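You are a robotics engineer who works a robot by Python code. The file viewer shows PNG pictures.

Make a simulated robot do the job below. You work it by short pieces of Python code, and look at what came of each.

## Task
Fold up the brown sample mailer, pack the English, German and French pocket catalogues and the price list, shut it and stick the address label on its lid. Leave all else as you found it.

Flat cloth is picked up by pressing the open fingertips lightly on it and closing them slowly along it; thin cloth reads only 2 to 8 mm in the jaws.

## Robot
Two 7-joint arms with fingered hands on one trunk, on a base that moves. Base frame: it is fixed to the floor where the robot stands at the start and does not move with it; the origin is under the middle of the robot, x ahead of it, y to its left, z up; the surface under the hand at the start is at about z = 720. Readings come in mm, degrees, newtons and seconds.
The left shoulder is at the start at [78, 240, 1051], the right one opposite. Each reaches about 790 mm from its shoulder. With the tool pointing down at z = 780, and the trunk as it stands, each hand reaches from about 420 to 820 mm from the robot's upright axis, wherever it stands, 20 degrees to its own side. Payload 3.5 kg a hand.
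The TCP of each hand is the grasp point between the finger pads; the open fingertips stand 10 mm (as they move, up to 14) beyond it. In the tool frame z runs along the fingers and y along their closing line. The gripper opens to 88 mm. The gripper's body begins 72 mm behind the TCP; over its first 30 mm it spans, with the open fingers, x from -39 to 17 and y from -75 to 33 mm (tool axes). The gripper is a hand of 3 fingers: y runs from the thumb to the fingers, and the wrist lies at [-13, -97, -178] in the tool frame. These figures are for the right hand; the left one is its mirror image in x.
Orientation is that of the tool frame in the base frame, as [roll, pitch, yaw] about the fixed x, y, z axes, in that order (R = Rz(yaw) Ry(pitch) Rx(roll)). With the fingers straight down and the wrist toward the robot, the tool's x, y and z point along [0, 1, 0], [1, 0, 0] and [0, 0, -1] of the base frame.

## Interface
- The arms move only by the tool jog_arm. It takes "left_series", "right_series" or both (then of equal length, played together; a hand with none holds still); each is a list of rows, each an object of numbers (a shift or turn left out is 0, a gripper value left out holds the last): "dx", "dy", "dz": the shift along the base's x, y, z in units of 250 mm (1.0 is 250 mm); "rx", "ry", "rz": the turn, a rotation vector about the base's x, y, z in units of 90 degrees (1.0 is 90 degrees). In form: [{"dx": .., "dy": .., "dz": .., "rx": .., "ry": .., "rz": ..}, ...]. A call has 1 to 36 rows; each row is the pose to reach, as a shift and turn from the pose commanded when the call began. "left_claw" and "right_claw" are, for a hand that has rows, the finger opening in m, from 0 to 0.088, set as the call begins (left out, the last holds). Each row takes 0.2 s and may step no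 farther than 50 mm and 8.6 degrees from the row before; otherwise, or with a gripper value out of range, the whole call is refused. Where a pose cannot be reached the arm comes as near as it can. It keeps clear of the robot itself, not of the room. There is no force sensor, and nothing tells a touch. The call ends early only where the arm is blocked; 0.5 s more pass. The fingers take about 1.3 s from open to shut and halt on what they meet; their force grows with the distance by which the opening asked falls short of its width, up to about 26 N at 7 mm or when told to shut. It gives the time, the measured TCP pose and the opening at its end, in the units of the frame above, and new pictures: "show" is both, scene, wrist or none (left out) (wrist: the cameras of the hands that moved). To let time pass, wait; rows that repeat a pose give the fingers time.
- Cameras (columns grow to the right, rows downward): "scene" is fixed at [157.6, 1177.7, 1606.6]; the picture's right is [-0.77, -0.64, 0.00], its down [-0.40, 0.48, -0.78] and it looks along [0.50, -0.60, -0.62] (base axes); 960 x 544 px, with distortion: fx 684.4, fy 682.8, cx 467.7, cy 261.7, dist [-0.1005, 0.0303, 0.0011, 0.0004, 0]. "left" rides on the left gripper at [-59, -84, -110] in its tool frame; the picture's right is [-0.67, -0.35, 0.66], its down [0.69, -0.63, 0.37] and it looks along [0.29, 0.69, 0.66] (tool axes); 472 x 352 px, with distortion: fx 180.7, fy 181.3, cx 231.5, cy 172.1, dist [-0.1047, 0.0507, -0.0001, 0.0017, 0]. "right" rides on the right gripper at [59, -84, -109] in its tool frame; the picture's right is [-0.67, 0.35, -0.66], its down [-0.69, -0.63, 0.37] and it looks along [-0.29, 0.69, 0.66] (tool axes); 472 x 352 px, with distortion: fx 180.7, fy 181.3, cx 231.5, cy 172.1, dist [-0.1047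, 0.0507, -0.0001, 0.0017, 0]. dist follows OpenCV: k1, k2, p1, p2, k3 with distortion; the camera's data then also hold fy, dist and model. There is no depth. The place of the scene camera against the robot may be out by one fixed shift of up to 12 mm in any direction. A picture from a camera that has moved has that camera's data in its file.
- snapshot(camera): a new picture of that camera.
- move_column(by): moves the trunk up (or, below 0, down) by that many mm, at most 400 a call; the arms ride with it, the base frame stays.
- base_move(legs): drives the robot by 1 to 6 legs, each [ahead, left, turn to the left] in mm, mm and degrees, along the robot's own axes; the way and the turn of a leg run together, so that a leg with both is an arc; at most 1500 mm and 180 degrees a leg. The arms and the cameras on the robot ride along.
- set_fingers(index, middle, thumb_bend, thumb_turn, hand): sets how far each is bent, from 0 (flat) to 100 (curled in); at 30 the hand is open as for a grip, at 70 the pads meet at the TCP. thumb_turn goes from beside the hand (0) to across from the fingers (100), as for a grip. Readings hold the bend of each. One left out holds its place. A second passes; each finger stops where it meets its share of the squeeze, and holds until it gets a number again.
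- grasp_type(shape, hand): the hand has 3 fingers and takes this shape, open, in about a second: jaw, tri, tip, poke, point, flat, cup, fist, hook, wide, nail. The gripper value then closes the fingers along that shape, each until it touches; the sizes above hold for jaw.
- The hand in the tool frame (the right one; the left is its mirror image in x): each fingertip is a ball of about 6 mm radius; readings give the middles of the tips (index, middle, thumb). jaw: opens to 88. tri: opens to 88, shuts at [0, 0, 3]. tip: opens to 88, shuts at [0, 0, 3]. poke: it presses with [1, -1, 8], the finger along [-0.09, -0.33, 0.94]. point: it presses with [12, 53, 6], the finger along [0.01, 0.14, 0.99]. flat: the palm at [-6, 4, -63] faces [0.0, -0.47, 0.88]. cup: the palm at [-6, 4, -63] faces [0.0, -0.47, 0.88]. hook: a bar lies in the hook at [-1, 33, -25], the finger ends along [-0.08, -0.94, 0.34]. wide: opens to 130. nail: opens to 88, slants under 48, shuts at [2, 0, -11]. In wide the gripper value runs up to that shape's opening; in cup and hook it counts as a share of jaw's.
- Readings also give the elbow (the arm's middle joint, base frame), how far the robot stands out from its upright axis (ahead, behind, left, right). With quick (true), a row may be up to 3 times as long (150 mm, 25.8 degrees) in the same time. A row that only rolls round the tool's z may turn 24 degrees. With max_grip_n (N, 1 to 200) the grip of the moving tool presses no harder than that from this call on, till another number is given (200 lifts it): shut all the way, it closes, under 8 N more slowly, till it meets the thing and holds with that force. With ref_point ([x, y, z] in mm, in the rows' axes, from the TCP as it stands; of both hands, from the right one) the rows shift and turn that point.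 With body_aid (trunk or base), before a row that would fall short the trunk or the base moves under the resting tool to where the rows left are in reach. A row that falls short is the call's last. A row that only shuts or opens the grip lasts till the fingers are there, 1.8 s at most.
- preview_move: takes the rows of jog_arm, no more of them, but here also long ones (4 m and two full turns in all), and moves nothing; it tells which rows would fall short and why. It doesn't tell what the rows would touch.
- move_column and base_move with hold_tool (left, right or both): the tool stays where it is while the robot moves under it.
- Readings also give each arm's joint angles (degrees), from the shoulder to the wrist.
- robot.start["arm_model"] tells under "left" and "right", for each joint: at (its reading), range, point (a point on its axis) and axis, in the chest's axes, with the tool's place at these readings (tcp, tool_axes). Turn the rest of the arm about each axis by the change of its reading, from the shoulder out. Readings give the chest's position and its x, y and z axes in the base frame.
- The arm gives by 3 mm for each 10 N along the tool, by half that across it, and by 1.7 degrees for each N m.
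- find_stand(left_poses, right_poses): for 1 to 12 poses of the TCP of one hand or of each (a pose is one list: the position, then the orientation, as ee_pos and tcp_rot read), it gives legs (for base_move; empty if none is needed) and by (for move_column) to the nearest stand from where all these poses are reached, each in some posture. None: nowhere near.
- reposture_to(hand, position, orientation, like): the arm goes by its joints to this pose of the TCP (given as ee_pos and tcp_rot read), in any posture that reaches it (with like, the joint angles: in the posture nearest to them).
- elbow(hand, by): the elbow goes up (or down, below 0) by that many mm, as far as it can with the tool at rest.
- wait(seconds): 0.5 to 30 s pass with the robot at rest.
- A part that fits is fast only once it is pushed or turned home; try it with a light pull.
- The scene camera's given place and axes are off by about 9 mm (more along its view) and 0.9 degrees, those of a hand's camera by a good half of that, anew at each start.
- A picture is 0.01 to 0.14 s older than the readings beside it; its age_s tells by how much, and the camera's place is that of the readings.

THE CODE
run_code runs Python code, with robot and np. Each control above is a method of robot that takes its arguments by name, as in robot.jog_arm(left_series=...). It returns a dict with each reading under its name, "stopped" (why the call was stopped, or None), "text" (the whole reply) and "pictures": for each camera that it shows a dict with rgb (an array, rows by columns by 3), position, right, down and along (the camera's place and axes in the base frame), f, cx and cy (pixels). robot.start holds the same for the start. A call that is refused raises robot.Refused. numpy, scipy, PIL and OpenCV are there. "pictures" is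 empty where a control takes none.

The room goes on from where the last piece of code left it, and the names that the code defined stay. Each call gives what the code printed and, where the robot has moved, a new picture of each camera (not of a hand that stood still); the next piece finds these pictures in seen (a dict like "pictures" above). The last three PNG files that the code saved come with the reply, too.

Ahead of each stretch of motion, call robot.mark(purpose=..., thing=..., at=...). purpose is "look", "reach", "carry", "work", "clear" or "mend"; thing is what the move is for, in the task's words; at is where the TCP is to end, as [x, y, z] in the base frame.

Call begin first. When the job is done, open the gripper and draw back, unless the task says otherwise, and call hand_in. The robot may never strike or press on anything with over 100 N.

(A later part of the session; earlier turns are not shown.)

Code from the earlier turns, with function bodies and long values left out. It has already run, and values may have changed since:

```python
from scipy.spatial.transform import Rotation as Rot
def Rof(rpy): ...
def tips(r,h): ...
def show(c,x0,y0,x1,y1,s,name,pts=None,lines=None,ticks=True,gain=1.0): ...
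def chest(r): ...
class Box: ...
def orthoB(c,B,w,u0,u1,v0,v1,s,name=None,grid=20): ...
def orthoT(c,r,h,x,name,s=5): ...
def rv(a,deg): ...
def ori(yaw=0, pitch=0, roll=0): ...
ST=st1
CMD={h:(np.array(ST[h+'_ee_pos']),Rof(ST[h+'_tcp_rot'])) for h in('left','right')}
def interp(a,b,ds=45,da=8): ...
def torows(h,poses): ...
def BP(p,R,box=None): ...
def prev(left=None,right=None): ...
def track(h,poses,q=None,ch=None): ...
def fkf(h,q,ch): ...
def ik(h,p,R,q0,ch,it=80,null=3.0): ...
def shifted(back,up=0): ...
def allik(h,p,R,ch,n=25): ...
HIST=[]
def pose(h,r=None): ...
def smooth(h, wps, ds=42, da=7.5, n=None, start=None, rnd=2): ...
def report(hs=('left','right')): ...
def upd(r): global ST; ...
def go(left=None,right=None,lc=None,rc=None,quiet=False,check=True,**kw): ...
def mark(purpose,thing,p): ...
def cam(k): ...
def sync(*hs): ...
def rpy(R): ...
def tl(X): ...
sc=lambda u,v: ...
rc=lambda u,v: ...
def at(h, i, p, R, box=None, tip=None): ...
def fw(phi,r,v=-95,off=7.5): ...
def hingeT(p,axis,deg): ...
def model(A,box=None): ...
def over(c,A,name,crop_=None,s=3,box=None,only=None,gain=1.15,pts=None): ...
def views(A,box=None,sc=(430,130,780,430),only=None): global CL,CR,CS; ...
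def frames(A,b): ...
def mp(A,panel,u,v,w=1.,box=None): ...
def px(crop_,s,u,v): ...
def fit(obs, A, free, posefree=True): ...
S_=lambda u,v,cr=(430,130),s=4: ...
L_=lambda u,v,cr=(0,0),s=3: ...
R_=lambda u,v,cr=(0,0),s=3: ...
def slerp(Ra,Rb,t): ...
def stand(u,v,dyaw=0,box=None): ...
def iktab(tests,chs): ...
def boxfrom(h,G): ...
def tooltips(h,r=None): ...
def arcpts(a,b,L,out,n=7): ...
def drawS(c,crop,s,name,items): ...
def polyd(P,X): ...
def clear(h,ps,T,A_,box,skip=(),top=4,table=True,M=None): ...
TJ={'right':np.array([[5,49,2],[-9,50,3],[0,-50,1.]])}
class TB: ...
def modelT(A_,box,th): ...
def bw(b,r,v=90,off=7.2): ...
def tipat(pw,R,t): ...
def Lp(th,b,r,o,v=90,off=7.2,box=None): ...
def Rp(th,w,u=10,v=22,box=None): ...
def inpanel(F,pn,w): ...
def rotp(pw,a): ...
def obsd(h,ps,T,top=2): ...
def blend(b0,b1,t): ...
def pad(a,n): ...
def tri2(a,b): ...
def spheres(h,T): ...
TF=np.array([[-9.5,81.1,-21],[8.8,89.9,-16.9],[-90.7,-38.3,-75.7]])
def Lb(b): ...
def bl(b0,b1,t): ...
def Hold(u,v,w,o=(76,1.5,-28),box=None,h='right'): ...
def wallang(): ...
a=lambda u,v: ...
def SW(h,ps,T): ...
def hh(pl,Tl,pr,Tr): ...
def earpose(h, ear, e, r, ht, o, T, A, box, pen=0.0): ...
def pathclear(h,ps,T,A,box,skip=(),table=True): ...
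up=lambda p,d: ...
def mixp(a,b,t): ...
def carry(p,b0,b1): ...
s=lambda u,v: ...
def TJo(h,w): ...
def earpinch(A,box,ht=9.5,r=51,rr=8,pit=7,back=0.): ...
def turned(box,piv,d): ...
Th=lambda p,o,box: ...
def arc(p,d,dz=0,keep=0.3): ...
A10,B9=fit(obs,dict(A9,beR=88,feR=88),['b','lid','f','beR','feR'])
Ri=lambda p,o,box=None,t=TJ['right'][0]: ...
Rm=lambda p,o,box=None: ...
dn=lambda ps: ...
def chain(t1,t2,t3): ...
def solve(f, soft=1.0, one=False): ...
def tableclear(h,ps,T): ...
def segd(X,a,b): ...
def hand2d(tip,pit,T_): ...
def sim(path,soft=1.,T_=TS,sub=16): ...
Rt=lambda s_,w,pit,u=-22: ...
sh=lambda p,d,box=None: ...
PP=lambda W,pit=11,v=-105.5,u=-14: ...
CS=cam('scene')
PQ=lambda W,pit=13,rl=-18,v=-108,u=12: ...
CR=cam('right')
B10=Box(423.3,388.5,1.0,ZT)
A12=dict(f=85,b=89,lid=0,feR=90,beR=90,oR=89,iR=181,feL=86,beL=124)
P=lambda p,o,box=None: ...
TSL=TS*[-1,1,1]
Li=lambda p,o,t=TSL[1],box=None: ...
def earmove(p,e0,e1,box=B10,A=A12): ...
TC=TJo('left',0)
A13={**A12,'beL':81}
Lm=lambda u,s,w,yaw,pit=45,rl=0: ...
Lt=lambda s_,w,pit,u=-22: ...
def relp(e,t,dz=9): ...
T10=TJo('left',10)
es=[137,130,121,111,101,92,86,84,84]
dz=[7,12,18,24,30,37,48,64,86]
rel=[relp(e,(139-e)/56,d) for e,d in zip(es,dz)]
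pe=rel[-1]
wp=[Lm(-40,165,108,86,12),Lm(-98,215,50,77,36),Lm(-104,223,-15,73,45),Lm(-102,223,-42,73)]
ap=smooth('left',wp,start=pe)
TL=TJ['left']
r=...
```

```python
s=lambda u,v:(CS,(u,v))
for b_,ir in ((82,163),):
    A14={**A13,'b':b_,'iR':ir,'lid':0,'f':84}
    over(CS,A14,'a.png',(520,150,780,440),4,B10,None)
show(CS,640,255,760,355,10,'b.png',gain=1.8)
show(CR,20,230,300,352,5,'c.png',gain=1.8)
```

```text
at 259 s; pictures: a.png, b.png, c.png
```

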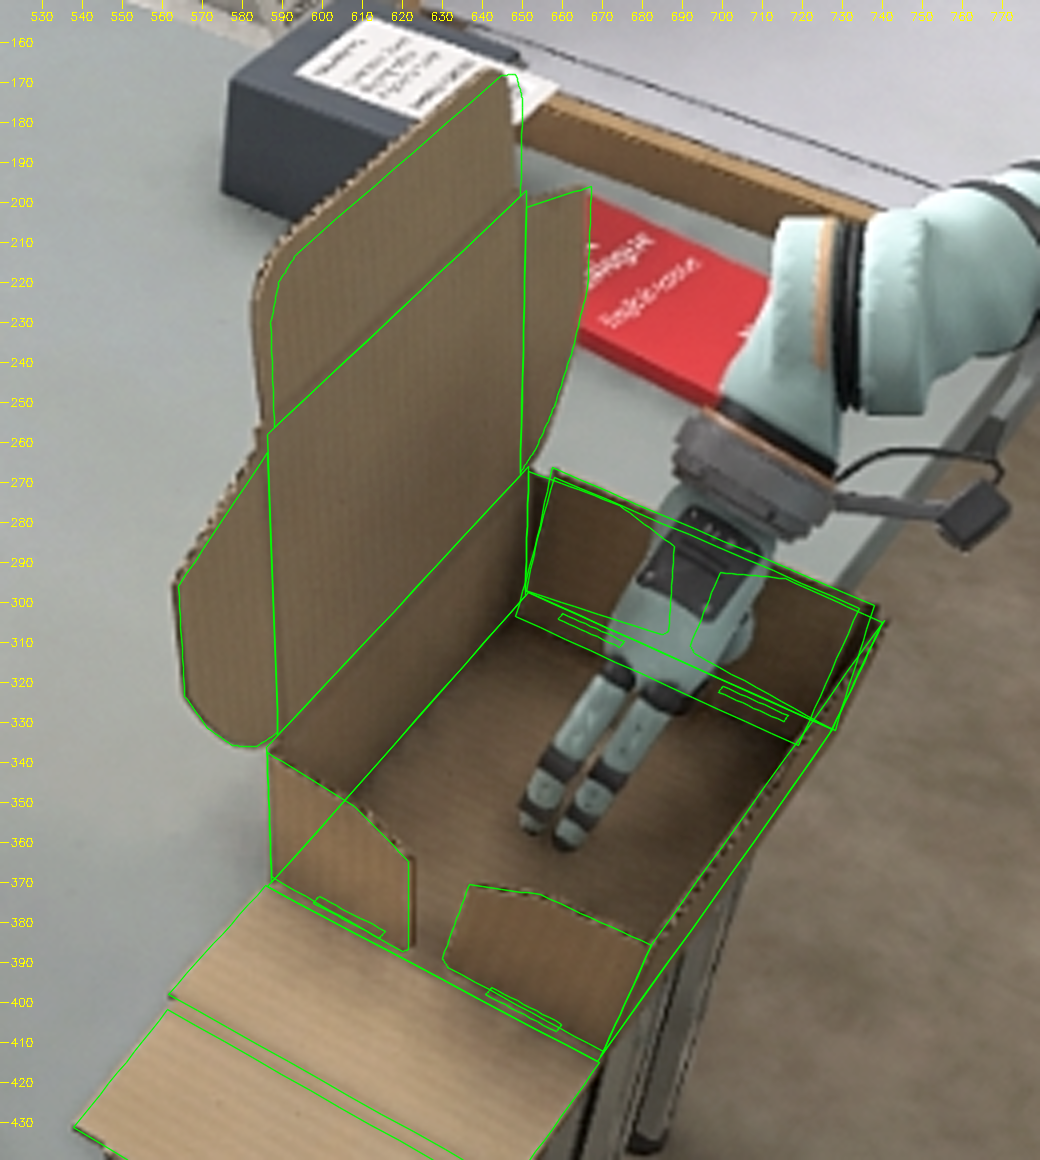

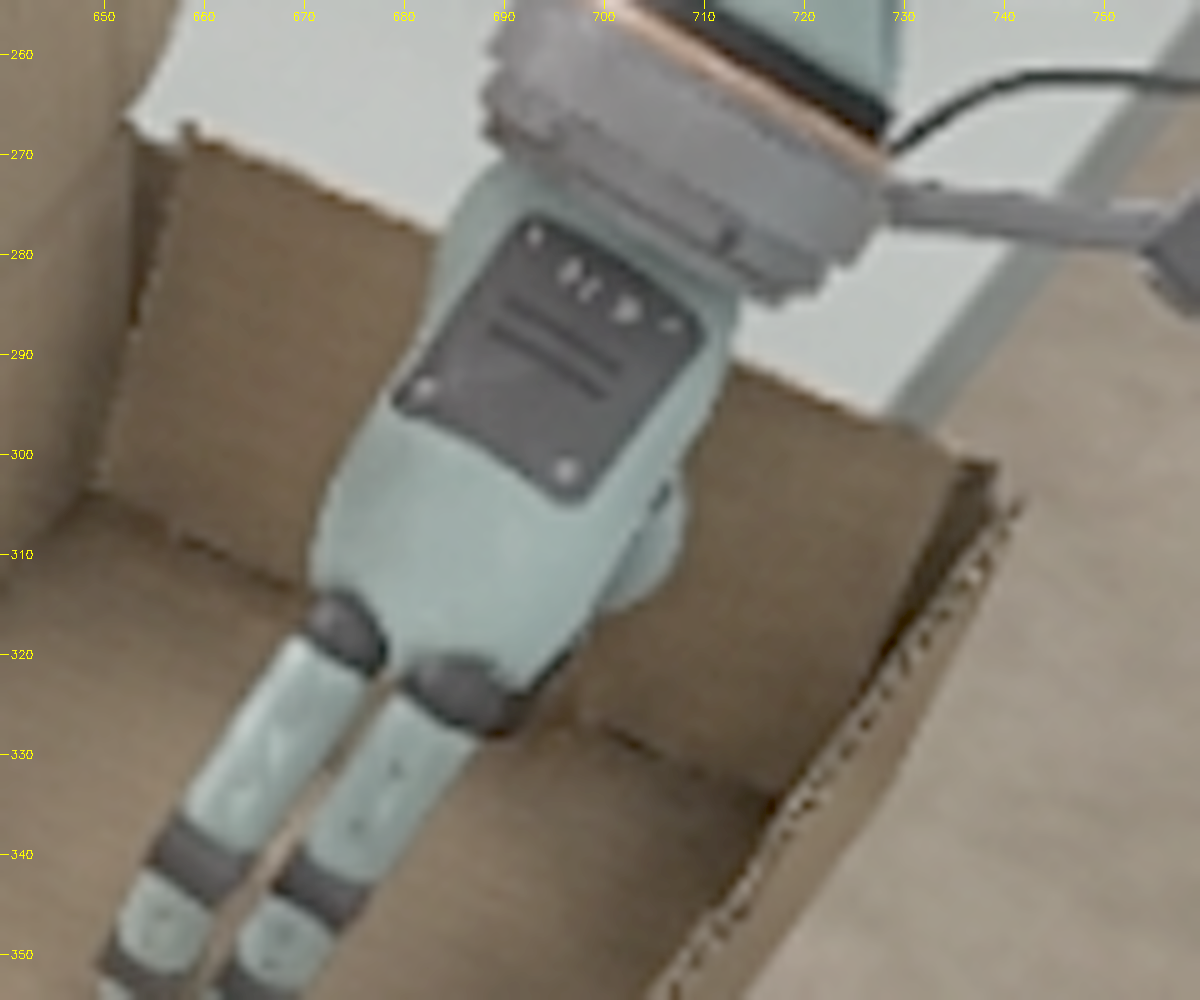

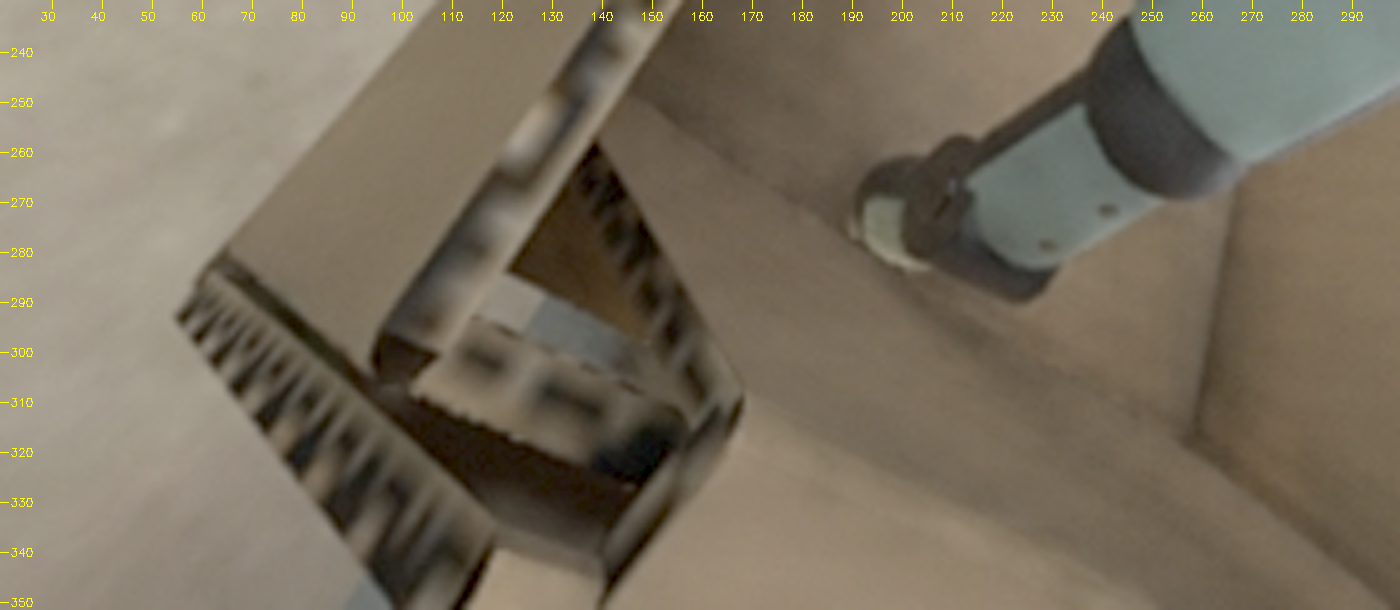

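```python
import re
print(len(HIST), set(k for h in HIST for k in h)-set(HIST[-1]))
print([ (i,h['text'][:200]) for i,h in enumerate(HIST) if re.search('click|hear|sound|snap',h['text'])])
for h in HIST[-34:]:
    p=np.array(h['right_ee_pos']);R=Rot.from_euler('xyz',h['right_tcp_rot'],degrees=True).as_matrix()
    T=np.array(h['right_fingertips'])
    Rb=B9.R.T@R
    print(h['t'],B9.L(p).round(1),'z',Rb[:,2].round(2),'open',h['right_gripper_width'],h['right_bend'],B9.L(p+T@R.T).round(1).tolist())
print(B9.o,B9.yaw)
```

```text
102 {"right joints allow a turn about the tool's z of"}
[]
180.8 [ -4.1 -42.5   9.2] z [ 0.21  0.   -0.98] open 74.8 [37.0, 30.0, 38.0, 98.0] [[-2.9, 0.1, 5.9], [11.5, 6.1, 10.0], [-8.5, -89.0, 6.7]]
184.0 [-56.8 -43.4  13.7] z [-0.03  0.01 -1.  ] open 82.0 [33.0, 30.0, 34.0, 98.0] [[-52.4, 3.0, 10.7], [-37.3, 3.6, 10.5], [-65.8, -92.4, 12.8]]
188.3 [ 35.1 -80.2  27.9] z [ 0.19  0.68 -0.71] open 8.2 [51.0, 77.0, 76.0, 100.0] [[36.8, -58.5, 44.9], [40.0, -94.1, 21.5], [32.2, -77.4, 37.1]]
190.2 [ 37.7 -76.6  21.9] z [ 0.19  0.68 -0.71] open 20.8 [29.0, 76.0, 95.0, 98.0] [[44.5, -39.1, 58.4], [42.8, -88.2, 15.2], [35.3, -69.9, 42.5]]
193.1 [ -16.3 -214.1   41. ] z [ 0.02  0.21 -0.98] open 20.1 [29.0, 76.0, 96.0, 98.0] [[-16.9, -163.0, 51.1], [-9.3, -226.7, 40.8], [-19.0, -197.7, 55.1]]
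196.4 [ -51.2 -109.3   26.9] z [-0.01  0.15 -0.99] open 82.6 [29.0, 30.0, 34.0, 97.0] [[-61.3, -59.2, 32.7], [-45.3, -58.1, 31.4], [-47.0, -158.7, 17.9]]
200.0 [  -2.  -183.8    7.8] z [ 0.01  0.03 -1.  ] open 79.2 [31.0, 29.0, 37.0, 97.0] [[-4.4, -133.3, 6.9], [8.3, -132.9, 6.7], [-3.3, -232.4, 5.0]]
205.1 [ -88.3 -108.5   49. ] z [-0.    0.05 -1.  ] open 85.0 [31.0, 30.0, 30.0, 97.0] [[-92.6, -58.2, 49.4], [-79.6, -58.2, 49.9], [-88.4, -158.4, 45.9]]
207.9 [ -68.3 -258.8  -76.3] z [ 0.21  0.67 -0.71] open 85.0 [31.0, 30.0, 30.0, 97.0] [[-61.3, -222.0, -42.4], [-49.0, -226.2, -42.0], [-78.9, -292.3, -111.9]]
208.9 [ -68.2 -258.7  -76.2] z [ 0.21  0.67 -0.71] open 46.8 [31.0, 30.0, 67.0, 98.0] [[-61.2, -221.9, -42.3], [-48.9, -226.1, -41.9], [-75.6, -263.9, -86.6]]
210.7 [ -44.3 -191.5   53.8] z [ 0.07  0.7  -0.71] open 45.4 [33.0, 30.0, 67.0, 98.0] [[-46.2, -155.8, 86.8], [-32.0, -155.8, 88.3], [-50.4, -198.1, 43.4]]
212.2 [ -17.6 -112.    52.6] z [ 0.01  0.71 -0.7 ] open 47.5 [31.0, 29.0, 67.0, 98.0] [[-23.3, -75.4, 86.7], [-8.9, -74.6, 86.7], [-23.0, -119.1, 42.1]]
213.8 [ -16.7 -107.9   41.5] z [ 0.    0.19 -0.98] open 47.3 [31.0, 29.0, 62.0, 100.0] [[-22.1, -58.4, 49.0], [-7.7, -57.8, 48.6], [-18.8, -120.1, 38.0]]
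215.0 [ -16.6 -107.5   41. ] z [ 0.    0.19 -0.98] open 38.4 [38.0, 38.0, 62.0, 100.0] [[-22.3, -66.3, 45.7], [-7.5, -66.6, 45.9], [-18.7, -119.7, 37.5]]
217.6 [ -16.6 -107.6   41. ] z [ 0.    0.19 -0.98] open 37.0 [39.0, 41.0, 62.0, 100.0] [[-21.6, -67.5, 45.5], [-7.2, -68.2, 45.5], [-18.7, -119.8, 37.5]]
219.3 [ -17.5 -111.7   34. ] z [ 0.  0. -1.] open 21.5 [60.0, 60.0, 77.0, 100.0] [[-22.9, -93.9, 31.6], [-8.9, -92.7, 33.7], [-19.6, -113.8, 34.5]]
220.3 [ -17.9 -113.4   32. ] z [ 0.01  0.01 -1.  ] open 21.8 [59.0, 59.0, 77.0, 100.0] [[-22.3, -94.7, 30.2], [-8.0, -92.9, 31.1], [-20.1, -112.4, 34.1]]
222.1 [ -17.2 -108.2   32.2] z [ 0.  0. -1.] open 47.0 [47.0, 45.0, 49.0, 100.0] [[-21.8, -77.3, 29.4], [-7.8, -75.4, 28.7], [-17.5, -134.8, 29.4]]
223.8 [ -14.1 -110.4   24.2] z [ 0.    0.19 -0.98] open 19.2 [68.0, 67.0, 64.0, 100.0] [[-19.5, -99.5, 25.1], [-5.8, -97.9, 25.8], [-16.0, -114.5, 25.6]]
225.4 [ -14.1 -109.5   12.3] z [ 0.01  0.19 -0.98] open 18.6 [67.0, 66.0, 64.0, 100.0] [[-19.9, -97.6, 13.0], [-5.8, -97.0, 13.9], [-15.4, -115.3, 12.4]]
226.7 [ -14.6 -109.9   10.5] z [ 0.    0.24 -0.97] open 16.4 [67.0, 67.0, 65.0, 100.0] [[-19.2, -99.0, 11.2], [-5.7, -98.7, 12.3], [-16.3, -115.5, 8.5]]
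227.4 [ -14.2 -110.     9.7] z [ 0.    0.24 -0.97] open 17.5 [68.0, 67.0, 64.0, 100.0] [[-19.0, -99.0, 10.8], [-4.8, -98.1, 11.2], [-15.5, -116.0, 9.7]]
228.5 [ -13.8 -109.2   18.6] z [ 0.    0.21 -0.98] open 28.8 [56.0, 56.0, 58.0, 100.0] [[-18.9, -87.1, 20.3], [-3.9, -87.6, 20.2], [-15.2, -126.4, 13.5]]
229.8 [   9.6 -108.6   27.6] z [ 0.3   0.23 -0.93] open 32.9 [55.0, 56.0, 55.0, 100.0] [[4.1, -85.3, 28.2], [18.2, -86.9, 32.5], [12.1, -129.3, 21.3]]
231.8 [  11.7 -110.6   14.4] z [ 0.3   0.22 -0.93] open 17.3 [63.0, 61.0, 66.0, 100.0] [[6.4, -94.8, 13.7], [19.4, -93.6, 19.3], [12.5, -116.8, 10.8]]
232.9 [  10.4 -111.    12.4] z [ 0.29  0.26 -0.92] open 14.8 [65.0, 64.0, 66.0, 100.0] [[4.5, -98.0, 12.5], [19.1, -97.3, 17.2], [12.6, -118.5, 8.7]]
234.0 [  11.5 -112.1   14.3] z [ 0.3   0.25 -0.92] open 12.4 [69.0, 67.0, 68.0, 100.0] [[5.9, -101.9, 13.8], [19.8, -101.0, 18.6], [13.4, -118.2, 11.1]]
235.5 [   9.9 -111.5   10.8] z [ 0.29  0.2  -0.94] open 12.7 [67.0, 66.0, 68.0, 100.0] [[7.0, -100.7, 10.7], [18.2, -98.7, 15.6], [13.5, -116.0, 10.5]]
237.0 [   8.4 -111.3    9.6] z [ 0.28  0.22 -0.94] open 16.0 [63.0, 60.0, 66.0, 100.0] [[2.8, -96.5, 8.7], [16.1, -93.1, 13.7], [11.7, -118.6, 8.3]]
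238.9 [   9.3 -111.    10.7] z [ 0.28  0.23 -0.93] open 30.4 [52.0, 58.0, 58.0, 100.0] [[3.5, -84.6, 11.4], [17.3, -90.3, 15.2], [11.8, -128.0, 6.0]]
240.9 [  10.1 -111.7   20.4] z [ 0.3   0.21 -0.93] open 29.8 [57.0, 58.0, 57.0, 100.0] [[4.3, -90.3, 20.5], [18.0, -91.0, 24.8], [12.5, -132.1, 13.3]]
242.7 [-11.7 -29.6   6.6] z [ 0.15  0.01 -0.99] open 81.1 [30.0, 30.0, 36.0, 98.0] [[-13.4, 19.7, 4.7], [2.0, 20.1, 5.8], [-13.9, -79.2, 4.2]]
255.6 [ -9.4 -30.3   7.3] z [ 0.15  0.01 -0.99] open 75.8 [31.0, 30.0, 38.0, 97.0] [[-11.2, 20.4, 6.4], [2.6, 18.9, 6.8], [-13.6, -79.0, 6.6]]
258.3 [ -9.5 -30.4   7.3] z [ 0.15  0.01 -0.99] open 75.5 [31.0, 30.0, 38.0, 97.0] [[-11.4, 20.3, 6.3], [2.5, 18.9, 6.7], [-13.4, -78.9, 6.1]]
[424.02300628 389.47963872 783.        ] 1.0322325342393233
at 259 s; pictures: none, as the robot has not moved
```

```python
A14={**A13,'b':81.5,'iR':163,'lid':0,'f':84}
print(TF); print([(n,np.round(q).tolist(),r) for n,q,r in spheres('right',TJ['right'])])
pr=pose('right'); TR=TJ['right'].copy(); TR[2]=[0,-68,-7]
Mm=model({**A14,'iR':180},B10)
res=[]
for u in (38,44,50,56):
  for yaw in (-90,-84,-78,-72,-66):
    for pit in (0,10,20,30):
      for rl in (0,6,12):
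        p=tipat(B10.W((u,-105,78)),B10.R@ori(yaw,pit,rl),(TL[0]+TL[1])/2)
        c=clear('left',p,TL,A14,B10,skip=('oR','iR','beR','base'),top=1,M=Mm)[0]; h=hh(p,TL,pr,TR)
        res.append((min(c[0],h[0]),u,yaw,pit,rl,c,h))
res.sort(reverse=True)
for r_ in res[:16]: print(r_)
```

```text
[[ -9.5  81.1 -21. ]
 [  8.8  89.9 -16.9]
 [-90.7 -38.3 -75.7]]
[('idx0', [6.0, 27.0, -65.0], 8.5), ('idx1', [6.0, 33.0, -56.0], 8.142857142857142), ('idx2', [6.0, 38.0, -47.0], 7.785714285714286), ('idx3', [6.0, 42.0, -38.0], 7.428571428571429), ('idx4', [5.0, 45.0, -29.0], 7.071428571428571), ('idx5', [5.0, 48.0, -19.0], 6.714285714285714), ('idx6', [5.0, 49.0, -9.0], 6.357142857142858), ('idx7', [5.0, 49.0, 2.0], 6.0), ('mid0', [-10.0, 29.0, -64.0], 8.5), ('mid1', [-10.0, 38.0, -56.0], 8.142857142857142), ('mid2', [-10.0, 45.0, -48.0], 7.785714285714286), ('mid3', [-10.0, 50.0, -39.0], 7.428571428571429), ('mid4', [-9.0, 53.0, -30.0], 7.071428571428571), ('mid5', [-9.0, 54.0, -19.0], 6.714285714285714), ('mid6', [-9.0, 53.0, -9.0], 6.357142857142858), ('mid7', [-9.0, 50.0, 3.0], 6.0), ('th0', [3.0, -25.0, -75.0], 16), ('th1', [3.0, -29.0, -64.0], 16), ('th2', [2.0, -32.0, -53.0], 14), ('th3', [2.0, -36.0, -42.0], 10), ('th4', [1.0, -39.0, -32.0], 8.5), ('th5', [1.0, -43.0, -21.0], 8), ('th6', [0.0, -46.0, -10.0], 7), ('th7', [0.0, -50.0, 1.0], 6), ('palm', [-10.0, 14.0, -74.0], 13), ('palm', [-10.0, 0.0, -83.0], 15), ('palm', [-10.0, -14.0, -91.0], 17), ('palm', [-10.0, -28.0, -98.0], 18), ('palm', [6.0, 14.0, -74.0], 13), ('palm', [6.0, 0.0, -83.0], 15), ('palm', [6.0, -14.0, -91.0], 17), ('palm', [6.0, -28.0, -98.0], 18), ('flange', [-5.0, -52.0, -118.0], 33), ('fl2', [-8.0, -72.0, -142.0], 38), ('wrist', [-13.0, -97.0, -178.0], 45), ('cam', [61.0, -91.0, -120.0], 17), ('stalk',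 [35.0, -72.0, -117.0], 8)]
(18.3, 50, -84, 20, 6, (18.3, 'lfR', 'mid7'), (18.4, 'idx1', 'flange'))
(18.2, 50, -78, 0, 0, (18.2, 'lfR', 'mid7'), (18.2, 'th6', 'palm'))
(18.2, 50, -90, 0, 6, (18.2, 'lfR', 'mid7'), (18.8, 'idx0', 'fl2'))
(18.1, 44, -84, 10, 0, (21.9, 'tuck', 'wrist'), (18.1, 'idx1', 'flange'))
(17.9, 50, -84, 10, 6, (18.3, 'lfR', 'mid7'), (17.9, 'palm', 'flange'))
(17.6, 44, -84, 20, 0, (19.5, 'lid', 'wrist'), (17.6, 'th2', 'palm'))
(17.2, 50, -84, 0, 0, (17.2, 'tuck', 'wrist'), (22.2, 'palm', 'fl2'))
(17.0, 44, -84, 0, 0, (23.1, 'tuck', 'wrist'), (17.0, 'palm', 'fl2'))
(16.9, 50, -84, 30, 6, (18.3, 'lfR', 'mid7'), (16.9, 'th1', 'palm'))
(16.0, 50, -78, 10, 0, (18.2, 'lfR', 'mid7'), (16.0, 'th5', 'palm'))
(16.0, 50, -84, 10, 0, (16.0, 'tuck', 'wrist'), (24.0, 'idx1', 'flange'))
(15.6, 50, -90, 20, 12, (15.6, 'b', 'th7'), (17.3, 'idx1', 'flange'))
(15.2, 50, -90, 10, 12, (18.5, 'lfR', 'mid7'), (15.2, 'idx1', 'flange'))
(15.0, 44, -90, 10, 6, (19.6, 'tuck', 'wrist'), (15.0, 'idx1', 'flange'))
(14.9, 50, -84, 30, 12, (18.5, 'lfR', 'mid7'), (14.9, 'th1', 'palm'))
(14.8, 50, -84, 0, 6, (18.2, 'lfR', 'mid7'), (14.8, 'palm', 'fl2'))
at 259 s; pictures: none, as the robot has not moved
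```

```python
tb=sorted(set((h[s_+'_bend'][2],h[s_+'_bend'][3],tuple(np.round(h[s_+'_fingertips'][2]))) for h in HIST for s_ in('left','right') if h[s_+'_bend'][2]<40))
print(tb[:14])
tm=(TL[0]+TL[1])/2
LP=lambda u,v,w,yaw=-84,pit=12,rl=2:tipat(B10.W((u,v,w)),B10.R@ori(yaw,pit,rl),tm)
wp=[Lm(-106,221,-10,73,45),Lm(-100,205,60,76,36),LP(-30,125,128,-82,22),LP(40,40,122,-84,14),LP(47,-50,108),LP(47,-105.5,96)]
ap=smooth('left',wp)
for i,p in enumerate(ap): print(i,B10.L(p[0]+p[1]@tm).round(0),clear('left',p,TL,A14,B10,table=False,top=2),tableclear('left',p,TL)[0],obsd('left',p,TL,1),hh(p,TL,pr,TR))
print(prev(left=ap+[LP(47,-105.5,70)]))
q,e,pts=ik('left',*LP(47,-105.5,75),ST['left_joint angles'],chest(ST)); print(q.round(),e,B10.L(pts).round())
```

```text
[(0.0, 0.0, (np.float64(-90.0), np.float64(-39.0), np.float64(-75.0))), (0.0, 1.0, (np.float64(-90.0), np.float64(-39.0), np.float64(-75.0))), (0.0, 87.0, (np.float64(-4.0), np.float64(-66.0), np.float64(-8.0))), (0.0, 100.0, (np.float64(0.0), np.float64(-72.0), np.float64(-13.0))), (1.0, 0.0, (np.float64(-91.0), np.float64(-38.0), np.float64(-76.0))), (2.0, 0.0, (np.float64(-91.0), np.float64(-38.0), np.float64(-76.0))), (2.0, 1.0, (np.float64(-91.0), np.float64(-38.0), np.float64(-76.0))), (3.0, 0.0, (np.float64(-91.0), np.float64(-38.0), np.float64(-76.0))), (26.0, 98.0, (np.float64(1.0), np.float64(-51.0), np.float64(2.0))), (28.0, 91.0, (np.float64(-10.0), np.float64(-52.0), np.float64(2.0))), (29.0, 97.0, (np.float64(-1.0), np.float64(-51.0), np.float64(1.0))), (30.0, 97.0, (np.float64(-1.0), np.float64(-52.0), np.float64(1.0))), (30.0, 97.0, (np.float64(-1.0), np.float64(-51.0), np.float64(1.0))), (30.0, 97.0, (np.float64(-0.0), np.float64(-51.0), np.float64(1.0)))]
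0 [-111.  220.  -18.] [(33.2, 'iL', 'mid6'), (48.9, 'oL', 'mid7')] 70.3 [(95.1, 'bar', 'mid1')] (211.2, 'mid7', 'idx7')
1 [-110.  213.   19.] [(33.7, 'iL', 'mid7'), (42.8, 'oL', 'mid7')] 71.5 [(100.2, 'bar', 'palm')] (202.3, 'mid7', 'idx6')
2 [-102.  200.   54.] [(52.7, 'iL', 'mid7'), (54.7, 'oL', 'mid7')] 79.8 [(100.4, 'bar', 'th6')] (189.2, 'mid7', 'mid4')
3 [-83. 179.  80.] [(40.8, 'iL', 'th7'), (66.4, 'f', 'idx7')] 74.6 [(85.9, 'bar', 'th7')] (165.8, 'mid7', 'mid3')
4 [-60. 156. 101.] [(49.7, 'iL', 'th7'), (50.8, 'feL', 'mid7')] 69.2 [(84.3, 'bar', 'th7')] (141.5, 'mid7', 'mid3')
5 [-36. 130. 118.] [(47.0, 'feL', 'idx7'), (57.7, 'f', 'idx7')] 77.4 [(99.7, 'bar', 'th7')] (119.7, 'mid7', 'mid2')
6 [-10. 101. 125.] [(53.5, 'feL', 'idx7'), (60.6, 'beL', 'mid7')] 86.8 [(123.6, 'bar', 'th7')] (95.8, 'mid7', 'mid2')
7 [ 16.  69. 124.] [(52.3, 'beL', 'th7'), (59.0, 'lid', 'mid7')] 90.7 [(149.6, 'bar', 'th7')] (72.0, 'idx7', 'mid1')
8 [ 35.  33. 120.] [(27.1, 'beL', 'th7'), (39.3, 'lid', 'mid7')] 91.0 [(179.3, 'bar', 'th7')] (54.2, 'idx7', 'palm')
9 [ 44.  -6. 115.] [(26.9, 'beL', 'th7'), (30.0, 'lid', 'mid7')] 87.9 [(213.1, 'bar', 'th7')] (38.2, 'idx7', 'palm')
10 [ 46. -46. 108.] [(26.5, 'lid', 'mid7'), (32.6, 'tuck', 'fl2')] 82.5 [(239.2, 'german', 'wrist')] (30.6, 'idx7', 'palm')
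11 [ 47. -86. 100.] [(24.4, 'lid', 'mid7'), (26.9, 'tuck', 'wrist')] 75.0 [(205.4, 'english', 'idx7')] (23.0, 'idx4', 'flange')
12 [  47. -105.   96.] [(17.3, 'iR', 'mid7'), (19.0, 'oR', 'mid7')] 70.7 [(185.7, 'english', 'idx7')] (19.3, 'idx2', 'fl2')
every row is in reach
left fingertips at the last pose, as now bent (base frame): [[464.0, 283.0, 854.0], [478.0, 284.0, 853.0], [458.0, 382.0, 834.0]]
[ 72.  36. -46.  98. 100. -70.  -2.] 0.054544089324148164 [[-390.  161.  261.]
 [-368.  224.  269.]
 [-293.  259.  231.]
 [-105.  316.  150.]
 [ -43.  244.  165.]
 [  34.   75.  221.]
 [  39.   34.  185.]]
at 261 s; pictures: scene
```

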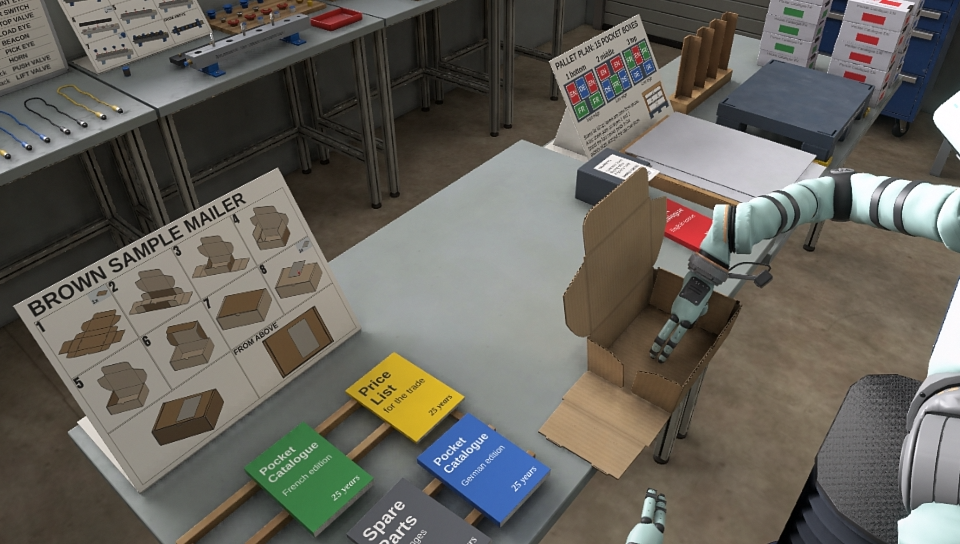

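```python
mark('mend','mailer right inner wall',ap[-1])
r=go(left=ap,quiet=True)
if not r['stopped']:
    r=upd(robot.set_fingers(thumb_bend=0,hand='right'))
report(); print(ST['right_bend'],B10.L(tips(ST,'right')).round(1),B10.L(tips(ST,'left')).round(1))
A15={**A14,'iR':180}
views(A15,B10,sc=(560,200,800,420))
show(CR,20,230,300,352,5,'c.png',gain=1.8)
```

```text
left tcp [ 30.8 -35.2  89.2] err [-0.7 -0.4  1.1] [-0.1 -0.3 -0.1] open 80.9 tips [[31.2, -85.3, 97.8], [45.3, -83.0, 97.8], [25.9, 13.8, 77.2]] q [73.0, 37.0, -45.0, 100.0, 102.0, -72.0, 1.0]
right tcp [-19.   -7.    4.6] err [-1.8  1.6  2.7] [ 1.2 -0.6  0.2] open 93.6 tips [[-21.8, 43.7, 5.0], [-7.0, 42.0, 6.1], [-12.2, -65.5, 7.5]] q [67.0, 46.0, -55.0, 113.0, 89.0, -68.0, 3.0]
[31.0, 30.0, 5.0, 96.0] [[-11.7  22.4   5. ]
 [  3.   20.4   6.1]
 [ -4.  -86.9   7.5]] [[  39.  -107.5   97.8]
 [  53.2 -105.4   97.8]
 [  35.4   -8.3   77.2]]
at 267 s; pictures: scene, right, left, a.png, b.png, c.png
```

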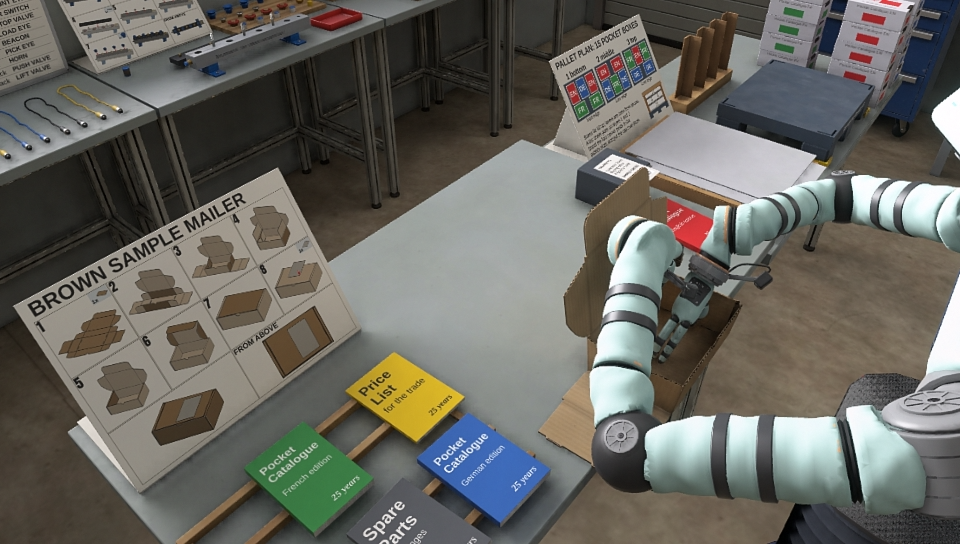

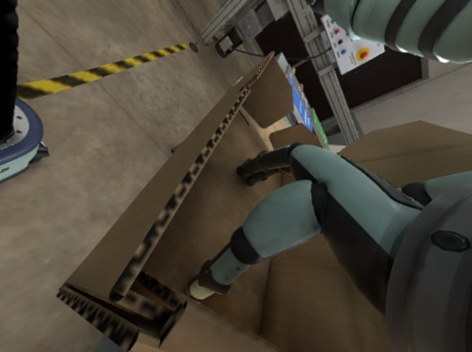

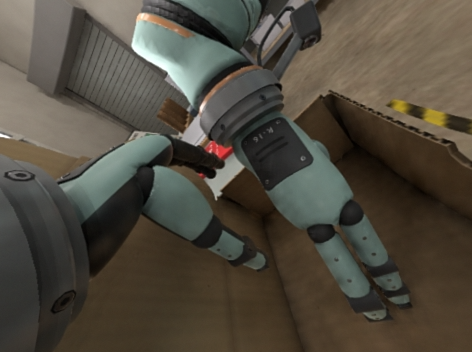

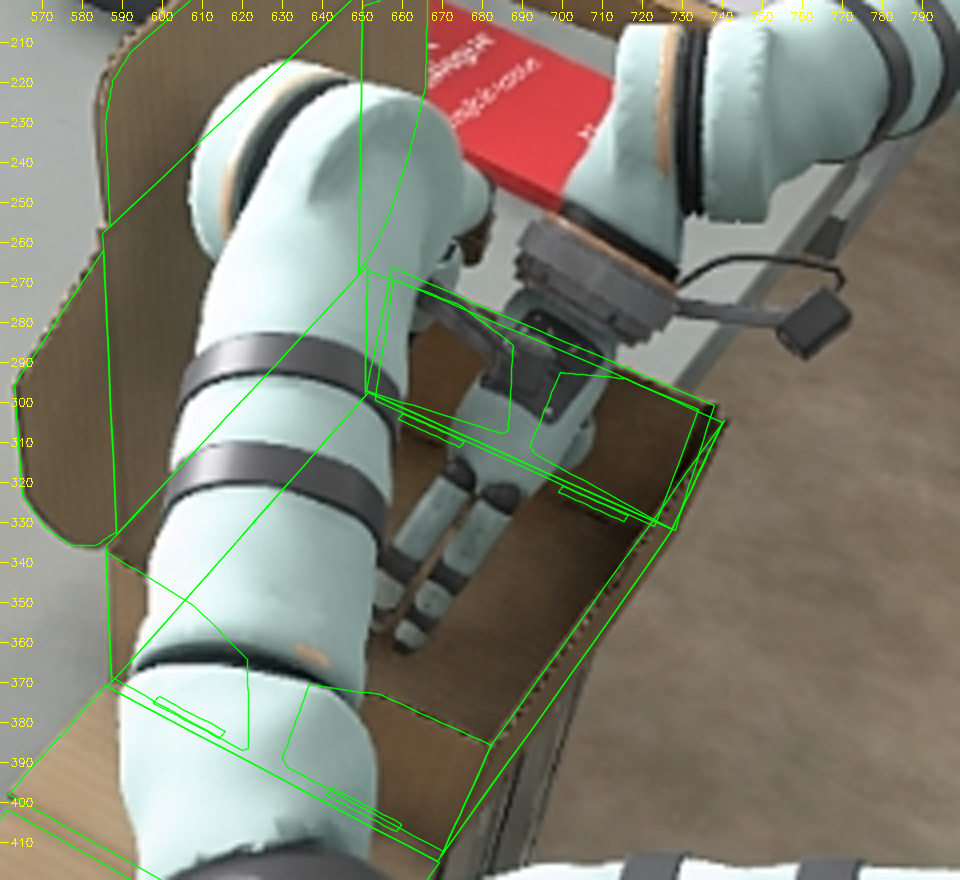

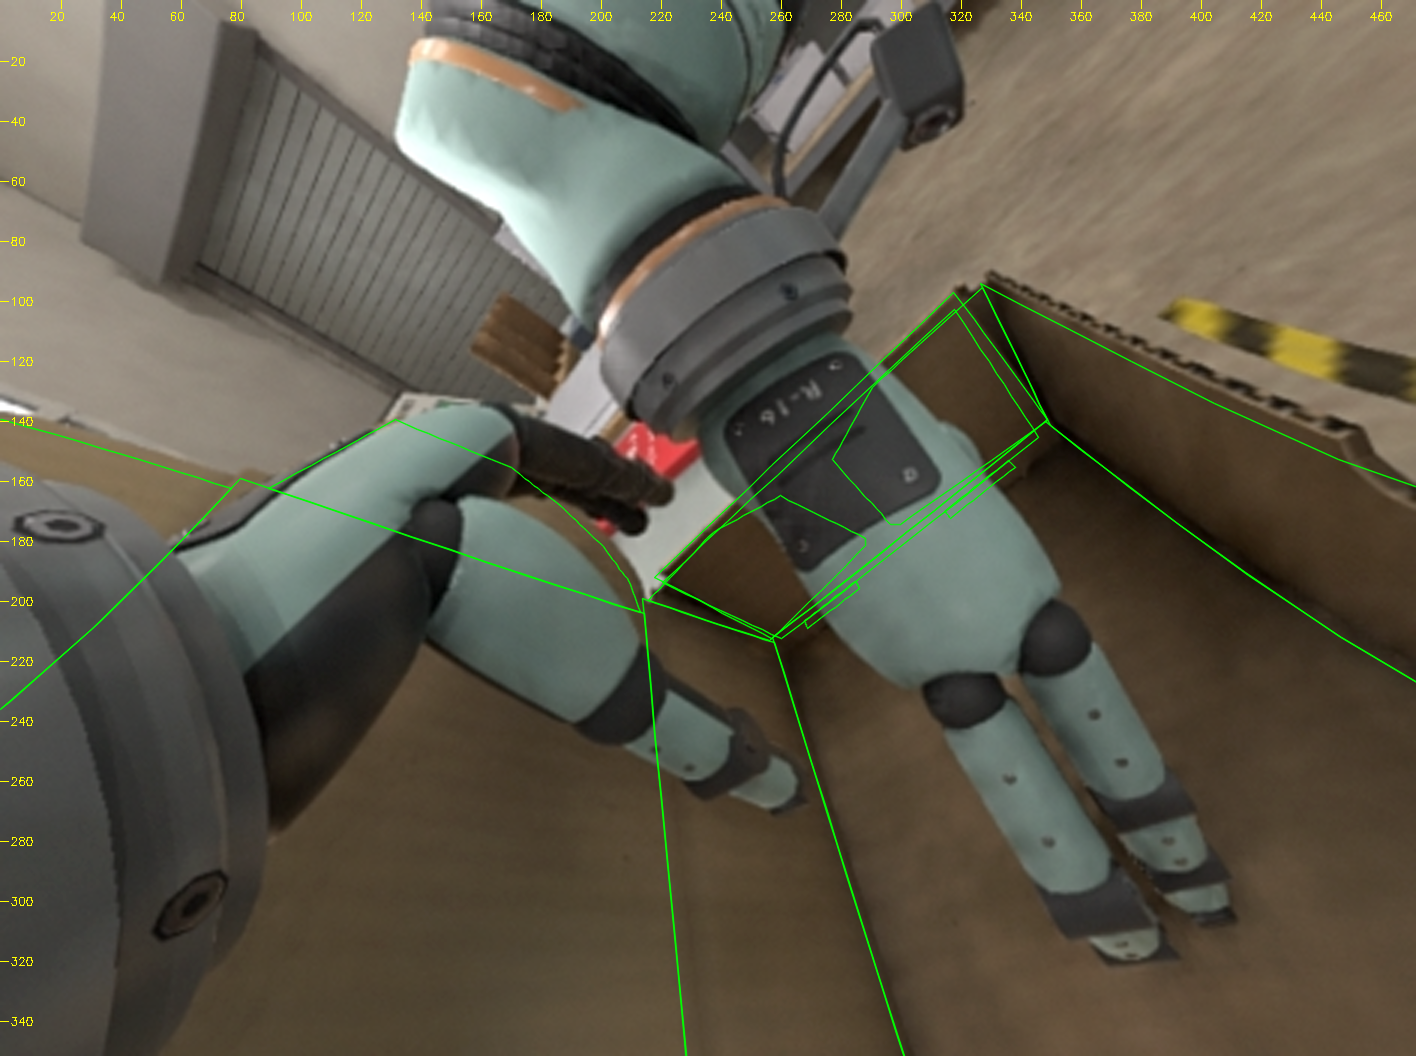

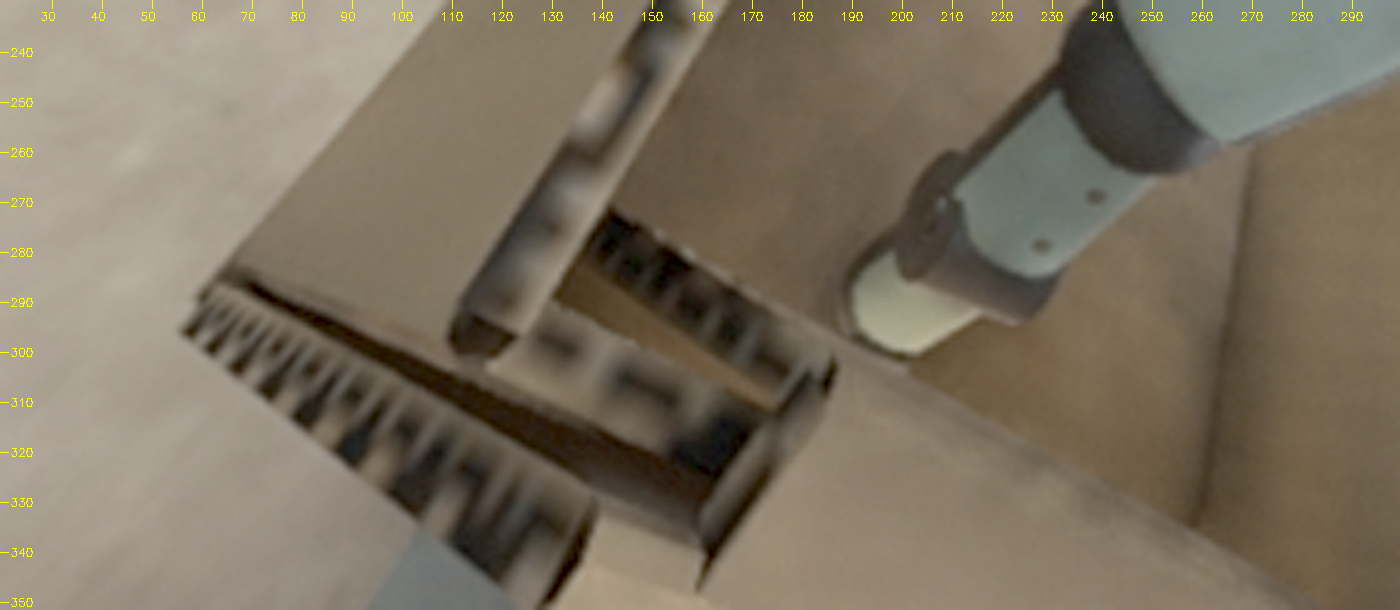

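```python
mark('work','mailer right inner wall',LP(47,-104.5,73))
r=go(left=[LP(47,-105,88),LP(47,-104.5,80),LP(47,-104.5,75),LP(47,-104.5,73)],quiet=True)
def rep2():
    for h in ('left','right'):
        p,R=pose(h); print(h,'err',(B10.R.T@(p-CMD[h][0])).round(1),ST[h+'_bend'],B10.L(tips(ST,h)).round(1).tolist())
rep2()
CR0=cam('right'); show(CR0,20,230,300,352,5,'b.png',gain=1.8)
H4=CMD['right']
r=go(right=[sh(H4,(0,-1,4),B10),sh(H4,(0,-6,7),B10),sh(H4,(0,-12,7),B10),sh(H4,(0,-16,7),B10)],quiet=True)
rep2()
CR=cam('right'); show(CR,20,230,300,352,5,'c.png',gain=1.8)
CL=cam('left'); over(CL,A15,'a.png',(180,80,400,260),6,B10,None)
```

```text
left err [-2.4  0.   2.1] [30.0, 29.0, 34.0, 97.0] [[37.3, -106.0, 76.1], [51.5, -105.3, 76.1], [33.6, -6.9, 54.9]]
right err [-1.9  1.6  2.9] [31.0, 30.0, 15.0, 84.0] [[-11.7, 22.3, 5.1], [3.0, 20.3, 6.3], [-13.6, -85.1, 5.0]]
left err [-0.8  0.8  2. ] [31.0, 29.0, 34.0, 97.0] [[37.5, -104.4, 75.7], [53.0, -104.5, 76.3], [35.3, -6.2, 54.5]]
right err [ 0.   0.3 -1.3] [31.0, 29.0, 5.0, 87.0] [[-9.7, 5.1, 6.9], [4.6, 4.5, 7.3], [-35.2, -104.8, 8.3]]
at 271 s; pictures: scene, right, left, b.png, c.png, a.png
```

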